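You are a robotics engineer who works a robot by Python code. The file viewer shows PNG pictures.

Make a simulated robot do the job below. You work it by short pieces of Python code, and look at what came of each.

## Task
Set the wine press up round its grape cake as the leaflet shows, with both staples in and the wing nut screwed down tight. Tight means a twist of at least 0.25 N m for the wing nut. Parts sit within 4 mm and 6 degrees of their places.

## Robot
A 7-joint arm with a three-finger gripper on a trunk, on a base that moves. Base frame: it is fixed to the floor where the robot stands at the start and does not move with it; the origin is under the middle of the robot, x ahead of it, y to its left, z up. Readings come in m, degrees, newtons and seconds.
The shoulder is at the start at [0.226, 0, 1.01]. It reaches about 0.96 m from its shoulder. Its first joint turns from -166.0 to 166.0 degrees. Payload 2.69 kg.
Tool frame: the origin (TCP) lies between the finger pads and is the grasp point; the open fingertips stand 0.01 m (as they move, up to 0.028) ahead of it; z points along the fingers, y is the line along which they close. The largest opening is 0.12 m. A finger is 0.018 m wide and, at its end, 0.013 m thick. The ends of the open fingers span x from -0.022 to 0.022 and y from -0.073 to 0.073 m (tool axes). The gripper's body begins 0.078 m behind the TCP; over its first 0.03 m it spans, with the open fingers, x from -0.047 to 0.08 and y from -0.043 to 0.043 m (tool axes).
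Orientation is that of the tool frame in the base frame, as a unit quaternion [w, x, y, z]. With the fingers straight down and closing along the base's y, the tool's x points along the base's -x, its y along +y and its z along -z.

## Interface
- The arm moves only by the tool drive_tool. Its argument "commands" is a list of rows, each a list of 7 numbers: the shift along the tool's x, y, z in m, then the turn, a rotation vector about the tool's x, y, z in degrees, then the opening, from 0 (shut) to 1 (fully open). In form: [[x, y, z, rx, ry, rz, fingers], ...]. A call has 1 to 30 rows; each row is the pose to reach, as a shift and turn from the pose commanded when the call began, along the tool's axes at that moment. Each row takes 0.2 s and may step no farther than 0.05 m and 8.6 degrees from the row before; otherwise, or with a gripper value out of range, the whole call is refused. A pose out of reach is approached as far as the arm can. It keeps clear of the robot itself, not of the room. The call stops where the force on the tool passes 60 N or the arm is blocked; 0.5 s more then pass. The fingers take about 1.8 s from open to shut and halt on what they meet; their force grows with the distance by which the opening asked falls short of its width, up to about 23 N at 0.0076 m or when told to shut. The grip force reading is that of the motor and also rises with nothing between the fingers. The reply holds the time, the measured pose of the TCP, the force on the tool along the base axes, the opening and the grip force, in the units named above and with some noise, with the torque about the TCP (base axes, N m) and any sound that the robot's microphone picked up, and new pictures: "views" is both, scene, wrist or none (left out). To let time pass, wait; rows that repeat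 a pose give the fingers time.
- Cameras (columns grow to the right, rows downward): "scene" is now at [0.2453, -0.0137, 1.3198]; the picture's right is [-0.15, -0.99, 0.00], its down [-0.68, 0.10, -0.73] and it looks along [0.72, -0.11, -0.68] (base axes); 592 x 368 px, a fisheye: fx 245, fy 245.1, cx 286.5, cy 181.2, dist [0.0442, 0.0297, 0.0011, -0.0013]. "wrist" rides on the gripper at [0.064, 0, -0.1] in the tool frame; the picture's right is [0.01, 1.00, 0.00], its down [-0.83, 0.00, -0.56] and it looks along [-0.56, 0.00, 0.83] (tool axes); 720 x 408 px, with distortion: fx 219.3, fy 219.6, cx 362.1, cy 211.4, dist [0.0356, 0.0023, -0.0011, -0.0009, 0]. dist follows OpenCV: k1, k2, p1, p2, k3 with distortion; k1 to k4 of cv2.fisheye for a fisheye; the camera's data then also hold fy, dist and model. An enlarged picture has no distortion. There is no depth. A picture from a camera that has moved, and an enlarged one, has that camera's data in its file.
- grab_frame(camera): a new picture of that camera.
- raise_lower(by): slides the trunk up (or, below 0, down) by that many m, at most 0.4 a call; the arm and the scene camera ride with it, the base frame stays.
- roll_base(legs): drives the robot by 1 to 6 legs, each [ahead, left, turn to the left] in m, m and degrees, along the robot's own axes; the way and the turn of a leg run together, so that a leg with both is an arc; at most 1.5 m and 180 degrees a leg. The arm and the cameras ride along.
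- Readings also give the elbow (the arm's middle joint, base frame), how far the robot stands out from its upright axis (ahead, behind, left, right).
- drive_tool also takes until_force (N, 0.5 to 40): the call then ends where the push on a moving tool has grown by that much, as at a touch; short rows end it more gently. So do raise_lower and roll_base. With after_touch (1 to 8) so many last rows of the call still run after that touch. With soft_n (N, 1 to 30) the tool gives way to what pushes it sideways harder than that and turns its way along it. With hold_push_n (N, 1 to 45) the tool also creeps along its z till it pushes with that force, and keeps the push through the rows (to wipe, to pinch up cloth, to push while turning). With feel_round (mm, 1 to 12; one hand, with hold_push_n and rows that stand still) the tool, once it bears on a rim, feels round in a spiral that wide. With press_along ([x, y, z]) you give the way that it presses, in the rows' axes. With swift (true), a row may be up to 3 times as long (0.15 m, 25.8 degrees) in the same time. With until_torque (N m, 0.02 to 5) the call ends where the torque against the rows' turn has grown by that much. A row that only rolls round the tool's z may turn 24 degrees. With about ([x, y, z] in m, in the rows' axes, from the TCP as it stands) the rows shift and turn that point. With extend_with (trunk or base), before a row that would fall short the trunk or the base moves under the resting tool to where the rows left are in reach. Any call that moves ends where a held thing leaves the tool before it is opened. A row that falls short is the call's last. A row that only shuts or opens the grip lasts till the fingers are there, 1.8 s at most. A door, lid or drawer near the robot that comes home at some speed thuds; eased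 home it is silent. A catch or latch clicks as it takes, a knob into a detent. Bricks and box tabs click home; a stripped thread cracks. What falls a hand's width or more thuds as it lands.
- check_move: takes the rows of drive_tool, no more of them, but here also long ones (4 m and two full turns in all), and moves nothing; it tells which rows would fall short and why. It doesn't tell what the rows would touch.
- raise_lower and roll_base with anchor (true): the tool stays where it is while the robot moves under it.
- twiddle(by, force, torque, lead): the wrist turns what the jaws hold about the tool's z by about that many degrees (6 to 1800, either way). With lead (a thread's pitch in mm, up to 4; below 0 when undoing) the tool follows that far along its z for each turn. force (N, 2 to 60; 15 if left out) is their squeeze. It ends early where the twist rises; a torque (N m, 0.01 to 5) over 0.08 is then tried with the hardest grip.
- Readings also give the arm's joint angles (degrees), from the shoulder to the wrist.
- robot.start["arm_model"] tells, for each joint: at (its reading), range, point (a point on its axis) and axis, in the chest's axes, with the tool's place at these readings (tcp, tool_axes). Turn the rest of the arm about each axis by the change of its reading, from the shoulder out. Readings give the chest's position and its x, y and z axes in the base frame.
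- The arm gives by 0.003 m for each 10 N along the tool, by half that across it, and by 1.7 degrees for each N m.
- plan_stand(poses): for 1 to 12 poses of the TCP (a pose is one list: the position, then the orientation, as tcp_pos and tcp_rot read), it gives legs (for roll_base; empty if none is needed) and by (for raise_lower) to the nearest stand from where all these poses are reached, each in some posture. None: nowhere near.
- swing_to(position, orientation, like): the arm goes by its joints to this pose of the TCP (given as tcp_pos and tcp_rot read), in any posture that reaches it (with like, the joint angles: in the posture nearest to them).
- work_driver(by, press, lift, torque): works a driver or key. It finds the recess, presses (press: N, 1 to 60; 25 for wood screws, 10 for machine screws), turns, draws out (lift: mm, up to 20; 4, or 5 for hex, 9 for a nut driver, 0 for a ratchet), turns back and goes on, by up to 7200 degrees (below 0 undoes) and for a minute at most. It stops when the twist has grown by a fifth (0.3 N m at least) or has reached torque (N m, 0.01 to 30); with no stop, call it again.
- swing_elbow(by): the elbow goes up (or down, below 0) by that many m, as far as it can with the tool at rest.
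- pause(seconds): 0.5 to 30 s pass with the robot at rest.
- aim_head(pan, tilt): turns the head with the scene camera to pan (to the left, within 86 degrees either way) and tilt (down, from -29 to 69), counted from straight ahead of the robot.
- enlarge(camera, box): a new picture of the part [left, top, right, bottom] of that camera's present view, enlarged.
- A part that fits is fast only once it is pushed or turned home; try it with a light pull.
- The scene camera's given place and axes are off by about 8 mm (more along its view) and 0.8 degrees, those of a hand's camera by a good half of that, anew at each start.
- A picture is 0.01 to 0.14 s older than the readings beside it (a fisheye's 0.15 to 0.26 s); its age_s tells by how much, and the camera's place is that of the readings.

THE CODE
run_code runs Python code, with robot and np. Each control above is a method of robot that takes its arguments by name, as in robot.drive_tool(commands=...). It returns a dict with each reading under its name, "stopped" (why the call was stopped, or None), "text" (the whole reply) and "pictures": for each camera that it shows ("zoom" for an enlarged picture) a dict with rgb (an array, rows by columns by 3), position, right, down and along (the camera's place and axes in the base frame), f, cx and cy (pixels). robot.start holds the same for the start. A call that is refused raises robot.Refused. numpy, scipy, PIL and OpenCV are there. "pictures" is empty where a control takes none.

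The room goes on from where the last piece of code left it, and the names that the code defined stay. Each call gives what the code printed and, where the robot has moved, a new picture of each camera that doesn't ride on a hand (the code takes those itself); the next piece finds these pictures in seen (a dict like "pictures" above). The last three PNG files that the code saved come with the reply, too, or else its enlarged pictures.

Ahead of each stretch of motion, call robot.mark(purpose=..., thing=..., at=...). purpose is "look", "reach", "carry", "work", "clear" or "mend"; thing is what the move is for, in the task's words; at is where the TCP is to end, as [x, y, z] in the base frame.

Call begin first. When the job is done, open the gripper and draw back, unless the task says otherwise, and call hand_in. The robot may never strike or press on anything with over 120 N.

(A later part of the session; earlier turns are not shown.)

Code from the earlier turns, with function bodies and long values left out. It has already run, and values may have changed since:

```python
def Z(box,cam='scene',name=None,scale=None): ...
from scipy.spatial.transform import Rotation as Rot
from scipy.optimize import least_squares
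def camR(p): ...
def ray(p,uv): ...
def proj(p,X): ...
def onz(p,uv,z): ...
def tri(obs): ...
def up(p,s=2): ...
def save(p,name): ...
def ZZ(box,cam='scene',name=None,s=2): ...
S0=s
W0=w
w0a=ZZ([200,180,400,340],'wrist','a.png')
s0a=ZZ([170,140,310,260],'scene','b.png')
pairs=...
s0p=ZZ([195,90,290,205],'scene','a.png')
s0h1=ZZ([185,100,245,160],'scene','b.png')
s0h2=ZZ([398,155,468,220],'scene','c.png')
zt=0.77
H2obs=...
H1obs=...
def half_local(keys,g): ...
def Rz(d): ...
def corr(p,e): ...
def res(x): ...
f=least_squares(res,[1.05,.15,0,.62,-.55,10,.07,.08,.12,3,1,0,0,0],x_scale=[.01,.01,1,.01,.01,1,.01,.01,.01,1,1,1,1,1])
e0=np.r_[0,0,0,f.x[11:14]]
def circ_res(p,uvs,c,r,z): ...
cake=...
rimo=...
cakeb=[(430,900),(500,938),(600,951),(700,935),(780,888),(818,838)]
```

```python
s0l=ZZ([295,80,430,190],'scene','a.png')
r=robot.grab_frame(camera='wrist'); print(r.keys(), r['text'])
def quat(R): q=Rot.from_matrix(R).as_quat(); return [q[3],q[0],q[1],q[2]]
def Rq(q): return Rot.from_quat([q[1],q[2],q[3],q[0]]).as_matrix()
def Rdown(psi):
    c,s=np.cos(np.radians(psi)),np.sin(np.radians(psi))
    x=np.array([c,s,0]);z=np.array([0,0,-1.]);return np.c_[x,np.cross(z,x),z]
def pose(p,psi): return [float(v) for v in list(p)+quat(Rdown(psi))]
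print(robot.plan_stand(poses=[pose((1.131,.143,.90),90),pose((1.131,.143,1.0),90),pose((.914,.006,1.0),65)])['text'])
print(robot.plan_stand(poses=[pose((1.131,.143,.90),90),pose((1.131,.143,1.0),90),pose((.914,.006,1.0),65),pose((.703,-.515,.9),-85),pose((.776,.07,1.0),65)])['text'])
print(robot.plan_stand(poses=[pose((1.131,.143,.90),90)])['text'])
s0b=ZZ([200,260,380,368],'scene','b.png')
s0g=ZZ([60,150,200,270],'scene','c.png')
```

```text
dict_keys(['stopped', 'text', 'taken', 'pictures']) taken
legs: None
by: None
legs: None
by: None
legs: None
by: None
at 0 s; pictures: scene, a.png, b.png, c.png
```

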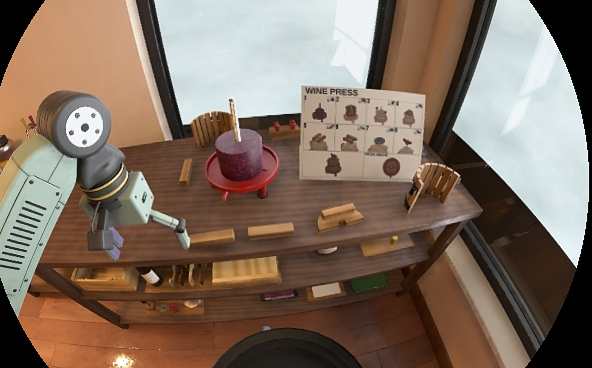

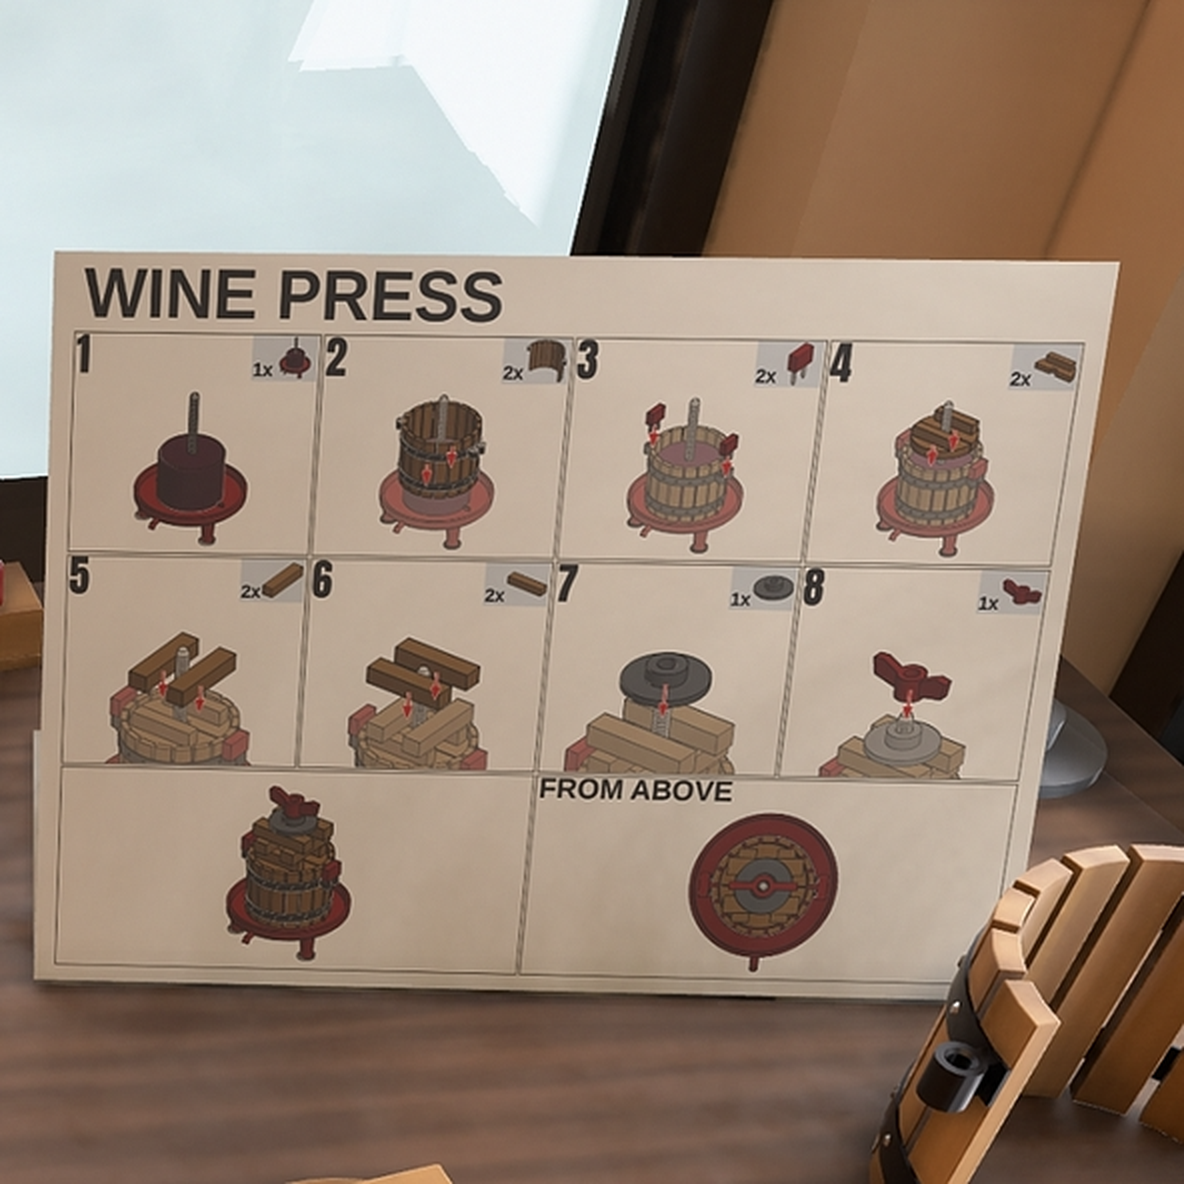

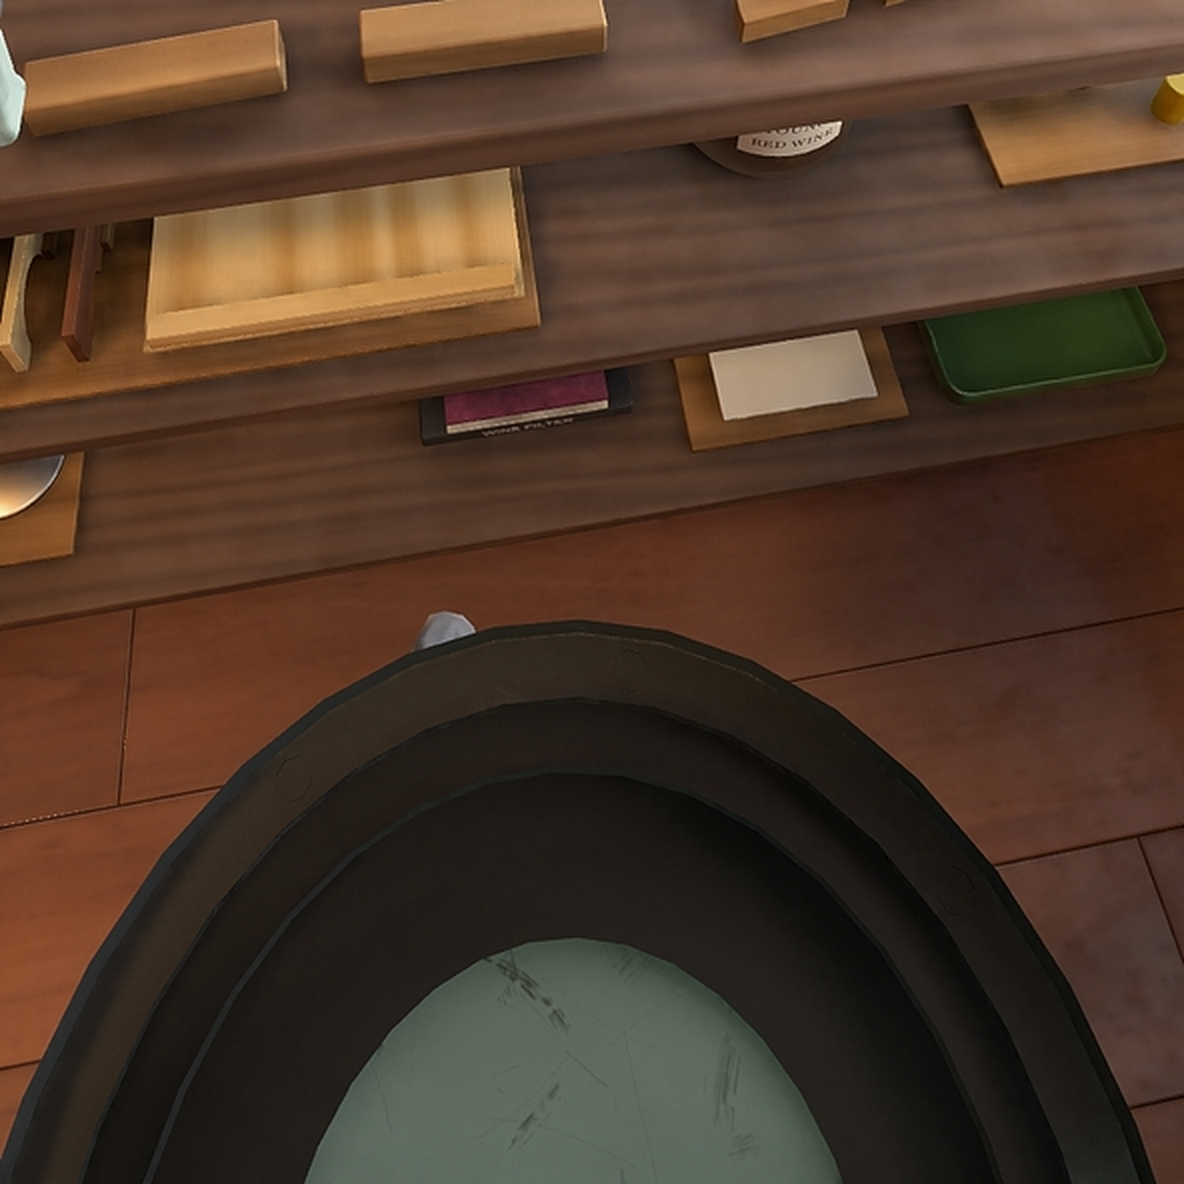

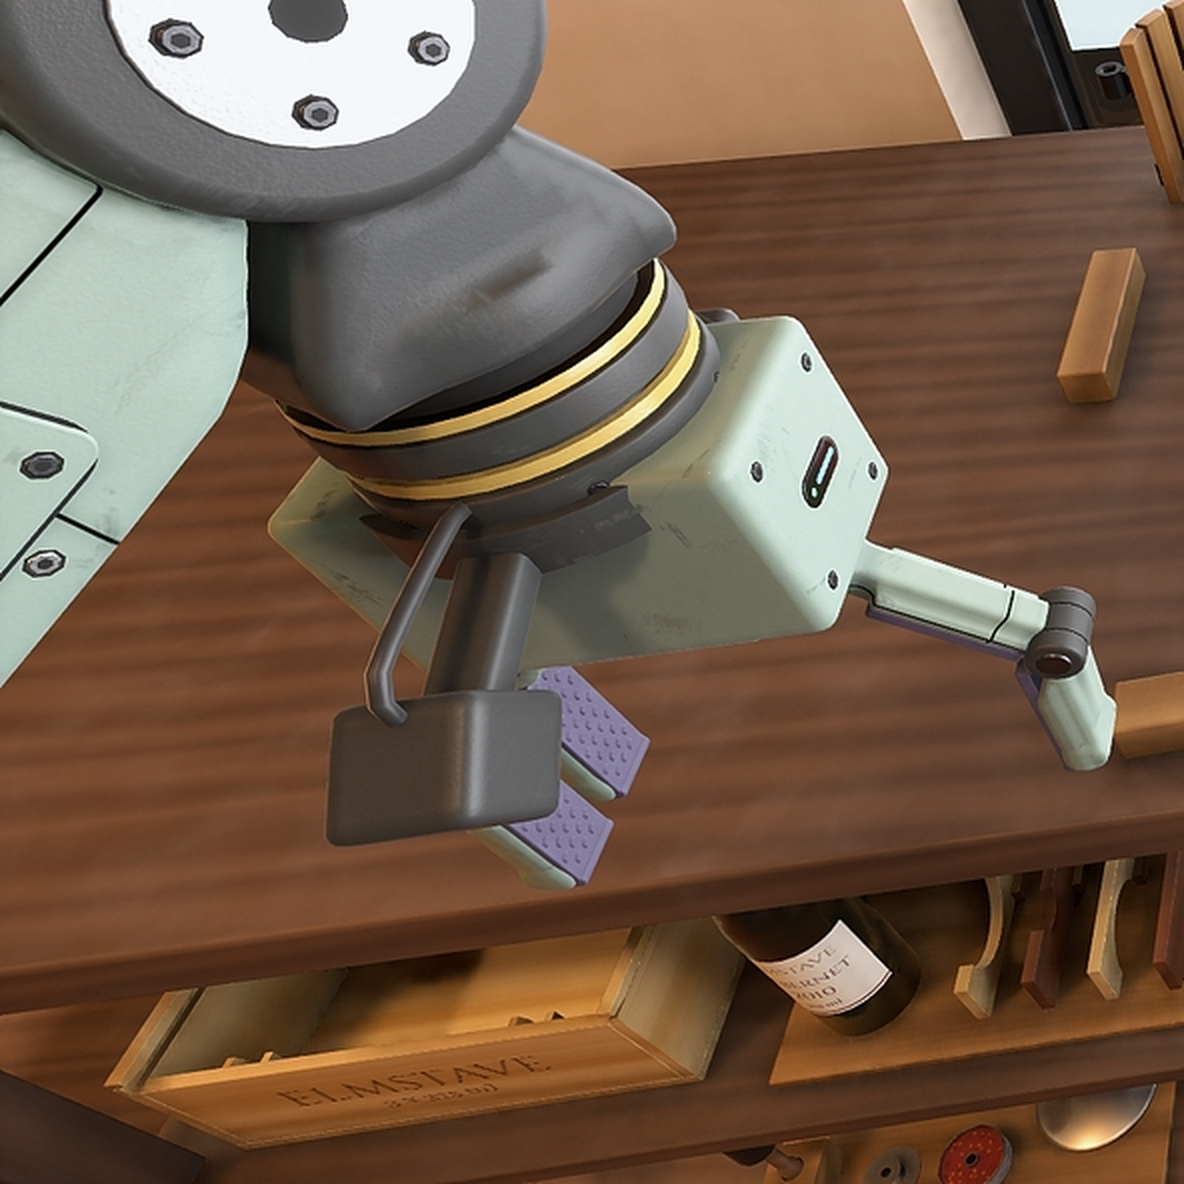

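```python
def leafres(x):
    bl=np.array([x[0],x[1],zt+0.003]); u=Rz(x[2])@[0,-1,0]; n=Rz(x[2])@[1,0,0]; v=np.cos(np.radians(x[3]))*np.array([0,0,1])+np.sin(np.radians(x[3]))*n
    P=np.array([bl,bl+v*x[5],bl+v*x[5]+u*x[4]]); p=corr(s0l,e0)
    r=list((proj(p,P)-[(35,979),(56,251),(1119,263)]).ravel())
    def dl(A,B,q):
        a,b=proj(p,[A,B]); d=(b-a)/np.linalg.norm(b-a); w=np.array(q)-a; return d[0]*w[1]-d[1]*w[0]
    r+= [dl(bl,bl+u*x[4],(940,999)),dl(bl+u*x[4],P[2],(1029,862))]
    global LEAF; LEAF=np.array([bl,bl+u*x[4],P[2],P[1]])
    return r
ff=least_squares(leafres,[.83,-.15,-11,15,.42,.3]);print(ff.x,ff.fun);print(LEAF)
for x in (0.9,0.95,1.0,1.03,1.06,1.09,1.11):
    print(x,robot.plan_stand(poses=[pose((x,.143,.90),90)])['text'].replace('\n',' '))
AM=robot.start['arm_model']
def FK(q):
    R=np.eye(3);t=np.zeros(3);pts=[];axs=[]
    for i in range(7):
        p=np.array(AM['point'][i]);a=np.array(AM['axis'][i]);a=a/np.linalg.norm(a)
        pts.append(R@p+t);axs.append(R@a)
        Ri=Rot.from_rotvec(a*np.radians(q[i]-AM['at'][i])).as_matrix()
        t=R@(p-Ri@p)+t;R=R@Ri
    return R@np.array(AM['tcp'])+t,R@np.array(AM['tool_axes']).T,np.array(pts),np.array(axs)
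print(*FK(np.zeros(7)),sep='\n')
```

```text
[  0.8278  -0.1442 -10.9257  30.261    0.4236   0.3024] [ 0.1933 -0.4224 -0.1733  0.4851  0.0132 -0.4797 -0.4211  0.0089]
[[ 0.8278 -0.1442  0.773 ]
 [ 0.7475 -0.5602  0.773 ]
 [ 0.8972 -0.5891  1.0342]
 [ 0.9775 -0.1731  1.0342]]
0.9 legs: [[0.15, 0.0, 0.0]] by: 0.0
0.95 legs: [[0.225, 0.0, 0.0]] by: 0.0
1.0 legs: [[0.225, 0.075, 0.0]] by: 0.0
1.03 legs: [[0.225, 0.075, 0.0]] by: 0.0
1.06 legs: [[0.225, 0.075, 0.0]] by: 0.0
1.09 legs: [[0.225, 0.075, 0.0]] by: 0.0
1.11 legs: [[0.225, 0.075, 0.0]] by: 0.0
[ 0.1001 -0.0001 -0.9555]
[[-1.      0.0001  0.0001]
 [ 0.0001  1.      0.0001]
 [-0.0001  0.0001 -1.    ]]
[[ 0.1     0.      0.1   ]
 [ 0.1     0.      0.    ]
 [ 0.1     0.     -0.108 ]
 [ 0.1353  0.0001 -0.36  ]
 [ 0.1002  0.     -0.4752]
 [ 0.1001 -0.     -0.7201]
 [ 0.1001 -0.     -0.7901]]
[[ 0.      0.     -1.    ]
 [-0.0001 -1.      0.    ]
 [ 0.0001  0.0001 -1.    ]
 [-0.0001 -1.     -0.    ]
 [-0.      0.0001 -1.    ]
 [-0.0002 -1.     -0.0001]
 [ 0.0001  0.0001 -1.    ]]
at 0 s; pictures: scene
```

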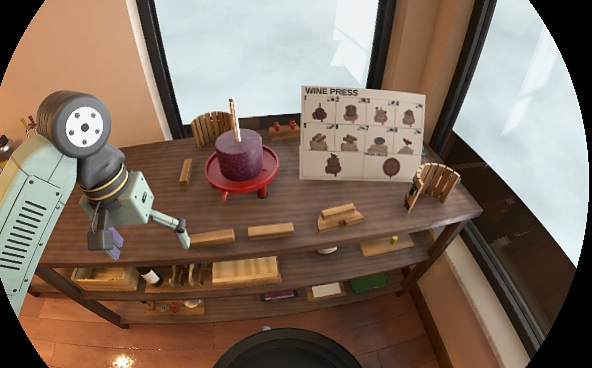

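```python
def xz(p1,u1,p2,u2):
    d1=ray(p1,u1)[[0,2]];d2=ray(p2,u2)[[0,2]]
    t=np.linalg.solve(np.c_[d1,-d2],(p2['position']-p1['position'])[[0,2]]);return p1['position'][[0,2]]+t[0]*d1
print(xz(S0,(700/3,963/3),W0,(330,231/2)),xz(S0,(700/3,885/3),W0,(330,277/2)),xz(S0,(700/3,770/3),W0,(300,360/2)))
print('leg feet',onz(S0,(385/3,986/3),0),onz(S0,(1190/3,888/3),0))
print('right wall',onz(S0,(1310/3,1100/3),0),onz(S0,(1225/3,880/3),0))
print('bump',onz(s0b,(445,613),0.05),onz(s0b,(445,613),0.2),onz(s0b,(445,613),0.3))
# gripper body corners
for uv in ((790,318),(888,470),(835,632),(712,470),(268,525)):
    d=ray(s0g,uv)
    for x in (0.4747-0.03,0.4747+0.03): print(uv,s0g['position']+d*(x-s0g['position'][0])/d[0]-[0.4747,0.196,0.9997],end=' ')
    print()
```

```text
[0.594  0.0907] [0.5896 0.4516] [0.5772 0.7529]
leg feet [0.5922 0.816  0.    ] [ 0.5951 -0.7025  0.    ]
right wall [ 0.1581 -0.7728  0.    ] [ 0.591  -0.7801  0.    ]
bump [0.561  0.0424 0.05  ] [0.5237 0.0358 0.2   ] [0.4989 0.0314 0.3   ]
(790, 318) [-0.03   -0.0823  0.1671] (790, 318) [ 0.03  -0.044  0.121] 
(888, 470) [-0.03   -0.0835  0.1273] (888, 470) [ 0.03   -0.0455  0.0692] 
(835, 632) [-0.03   -0.0541  0.0796] (835, 632) [ 0.03   -0.0073  0.0073] 
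(712, 470) [-0.03   -0.0532  0.1322] (712, 470) [ 0.03   -0.0061  0.0757] 
(268, 525) [-0.03    0.0257  0.13  ] (268, 525) [0.03   0.0966 0.0727]
at 0 s; pictures: none, as the robot has not moved
```

```python
LOG=[]
def rep(r,full=False):
    global ST
    ST=r; LOG.append({k:v for k,v in r.items() if k!='pictures'})
    print(r['text'] if full else ' | '.join(l for l in r['text'].split('\n') if not l.startswith(('chest axes','stands out','head pan'))))
robot.mark(purpose='reach',thing='far basket half',at=[1.131,0.143,0.90])
r=robot.roll_base(legs=[[0.235,0.03,0.2]]); rep(r,True)
S1=r['pictures']['scene']
W1=robot.grab_frame(camera='wrist')['pictures']['wrist']; save(up(W1),'a.png'); save(up(S1,3),'b.png')
print(W1['position'],S1['position'])
```

```text
time: 2.0
tcp_pos: [0.7053, 0.2266, 0.9983]
tcp_rot: [0.0, -0.002, 1.0, 0.0]
force: [0.4, -0.3, 0.2]
ft_torque: [0.0, 0.05, -0.03]
grip_width: 0.12
gripper_force: 0.1
joint angles: [-99.2, 95.6, 52.9, 126.4, 61.3, 115.2, 144.3]
elbow: [0.4256, 0.3877, 1.0678]
trunk travel left (down, up): [-0.587, 0.026]
robot x, y, heading: [0.2365, 0.0318, 0.1]
stands out: [0.526, 0.306, 0.428, 0.306]
chest position: [0.3581, 0.0309, 1.0109]
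chest axes: [[1.0, 0.0031, -0.0002], [-0.0031, 1.0, -0.0001], [0.0002, 0.0001, 1.0]]
head pan, tilt: [-8.7, 43.2]
[0.642  0.2277 1.0988] [0.4775 0.0181 1.3197]
at 2 s; pictures: scene, a.png, b.png
```

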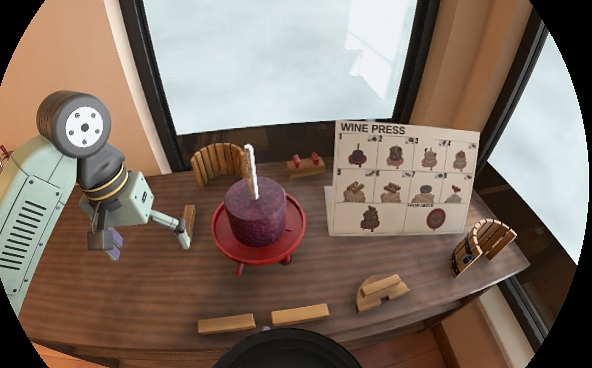

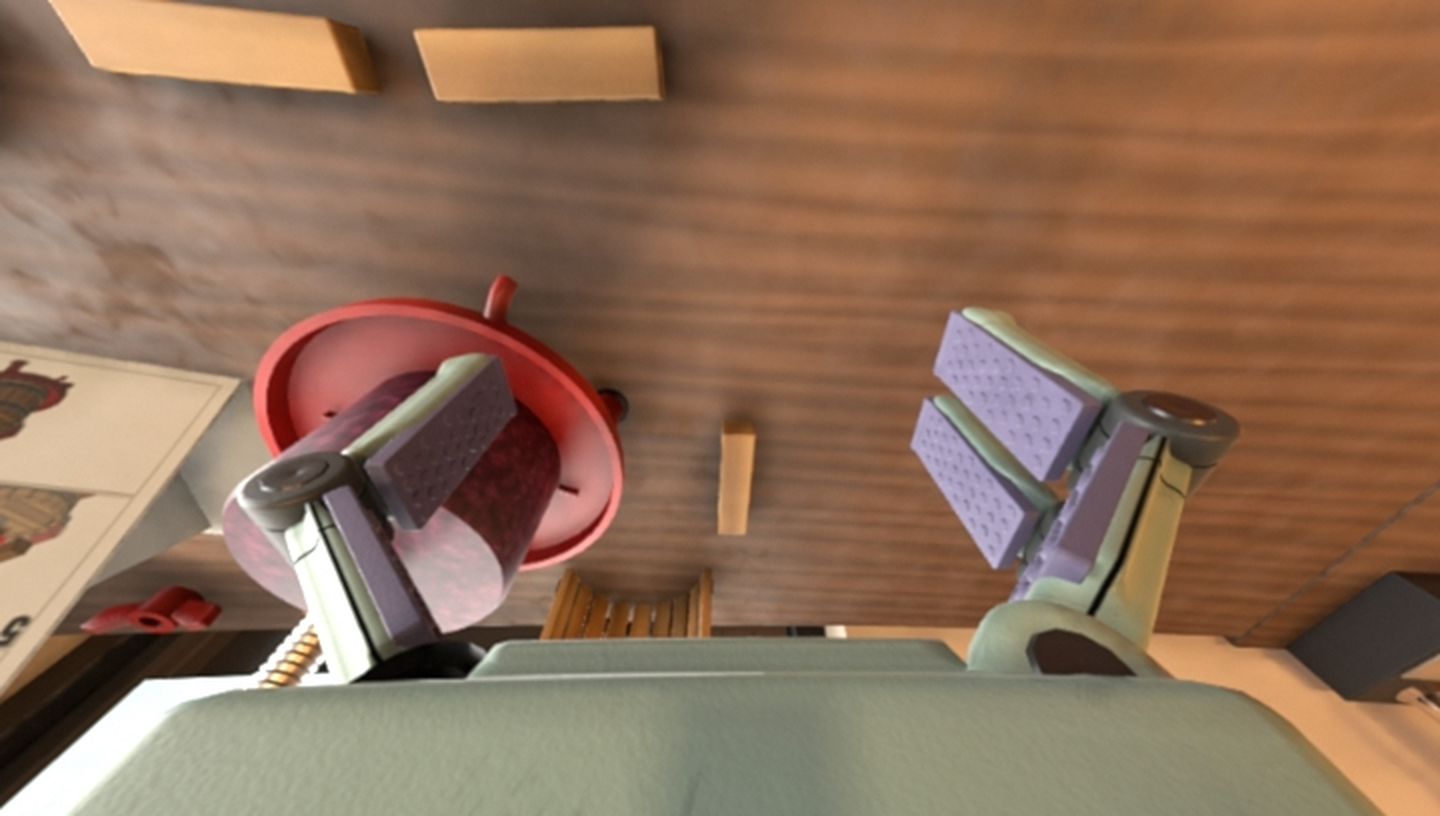

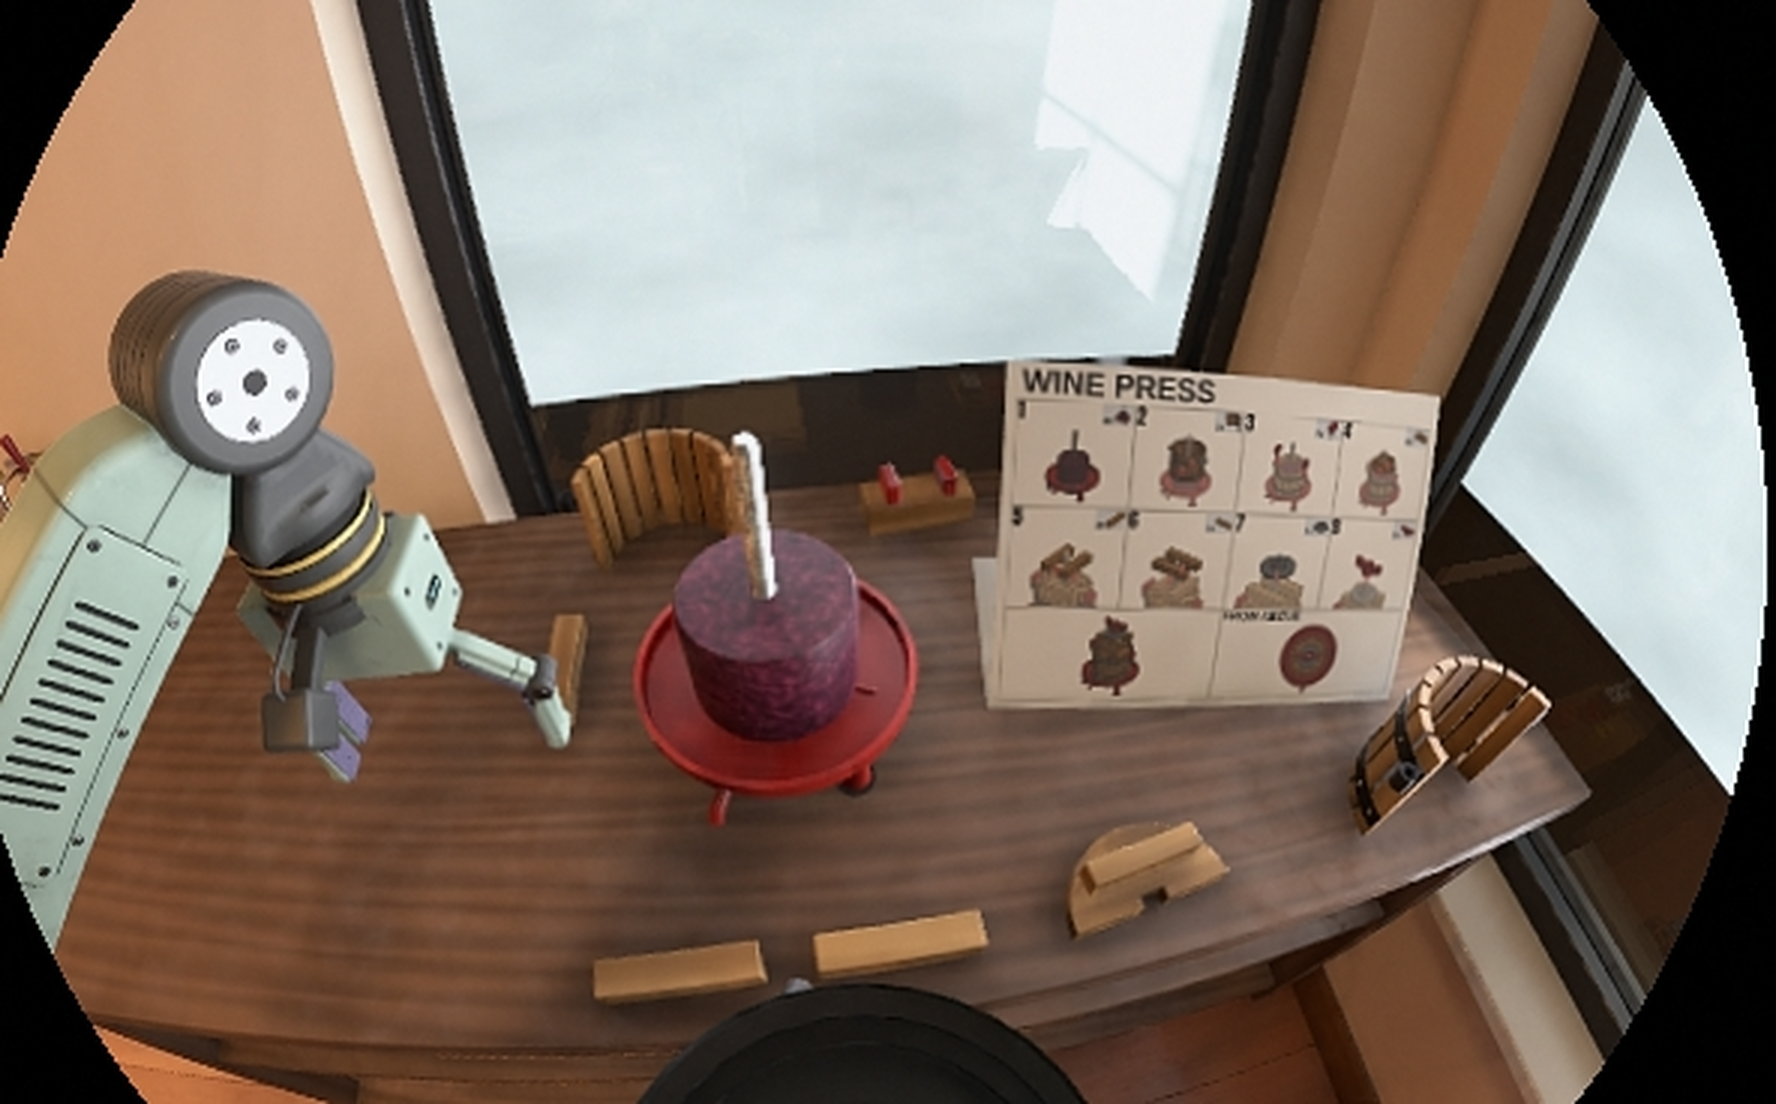

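```python
for i in range(3):
    w=robot.grab_frame(camera='wrist')['pictures']['wrist'];print(w['position'],w['right'],w['along'])
s1p=ZZ([195,135,315,280],'scene','a.png')
s1h1=ZZ([183,132,253,197],'scene','b.png')
s1b=ZZ([190,290,340,345],'scene','c.png')
print(s1p['position'])
print(onz(W1,(165/2,605/2),0.785))
```

```text
[0.642  0.2277 1.0988] [-0.0084  1.      0.0002] [ 0.5539  0.0049 -0.8326]
[0.642  0.2277 1.0988] [-0.0084  1.      0.0002] [ 0.5539  0.0049 -0.8326]
[0.642  0.2277 1.0988] [-0.0084  1.      0.0002] [ 0.5539  0.0049 -0.8326]
[0.4775 0.0181 1.3197]
[ 1.0955 -0.3785  0.785 ]
at 2 s; pictures: a.png, b.png, c.png
```

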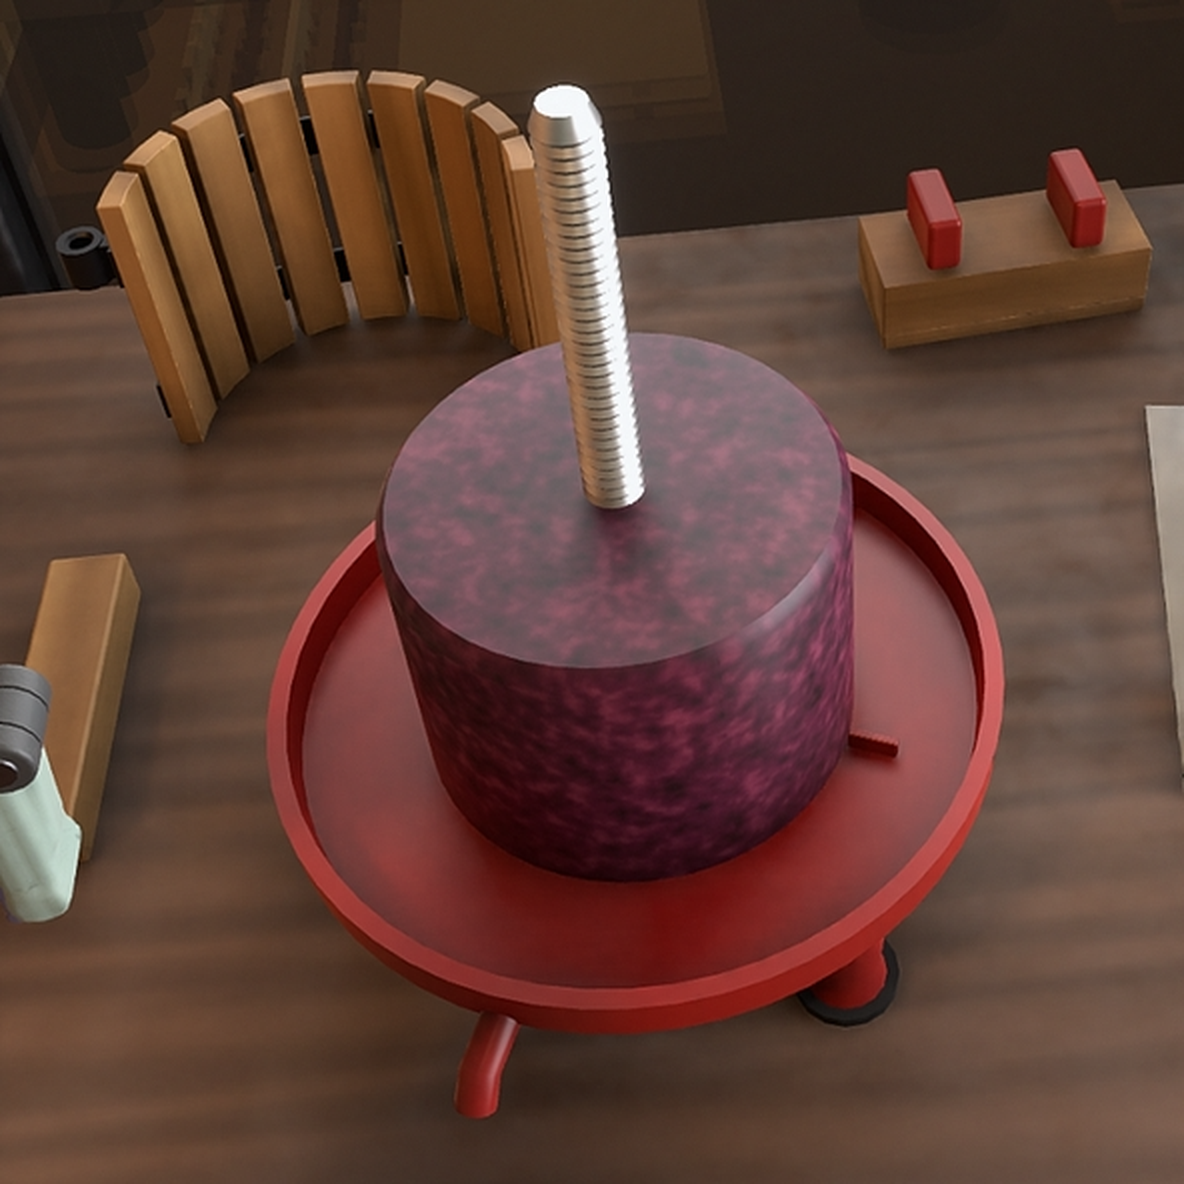

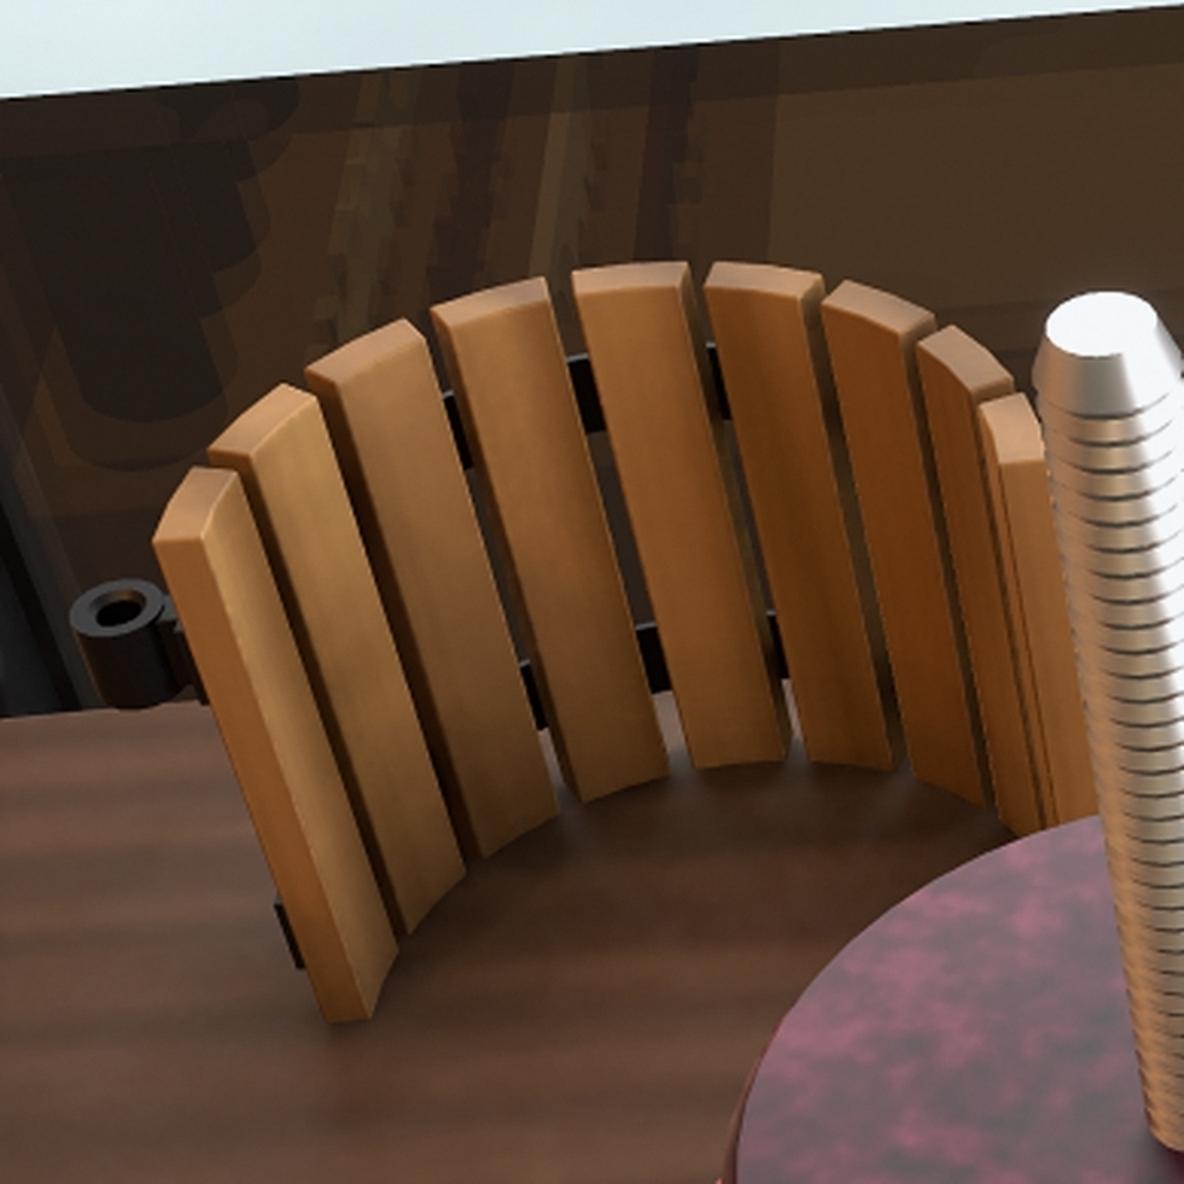

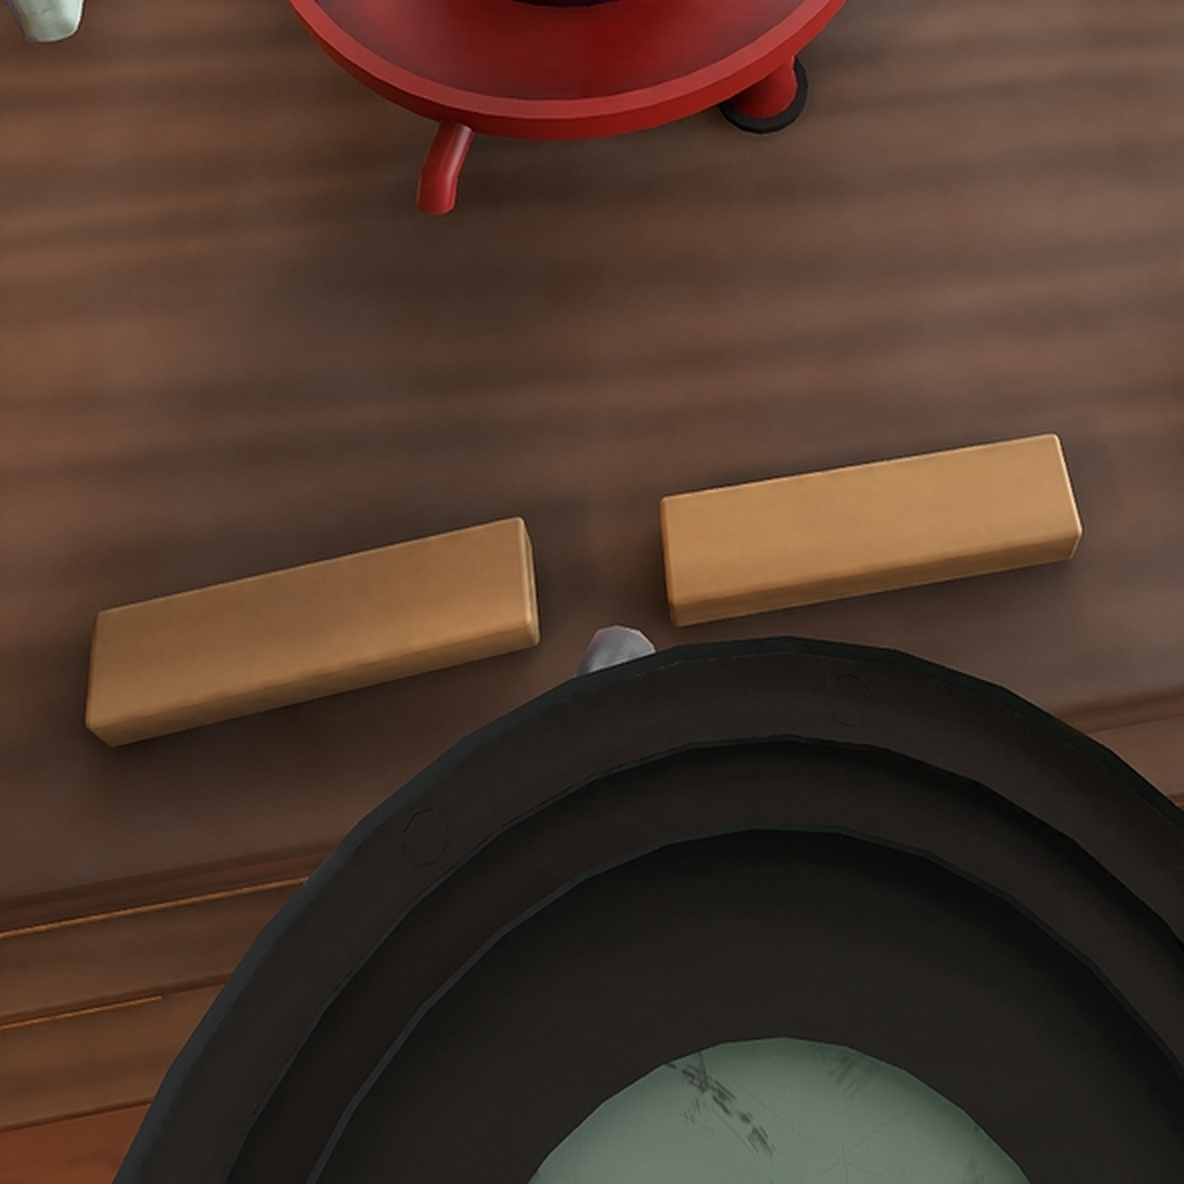

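```python
w1a=ZZ([250,190,410,325],'wrist','a.png')
w1b=ZZ([150,0,350,70],'wrist','b.png')
s1h2=ZZ([445,210,525,285],'scene','c.png')
w1p=ZZ([105,130,325,325],'wrist')
s1s=ZZ([280,140,332,190],'scene')
s1d=ZZ([350,265,416,320],'scene')
```

```text
at 2 s; pictures: a.png, b.png, c.png
```

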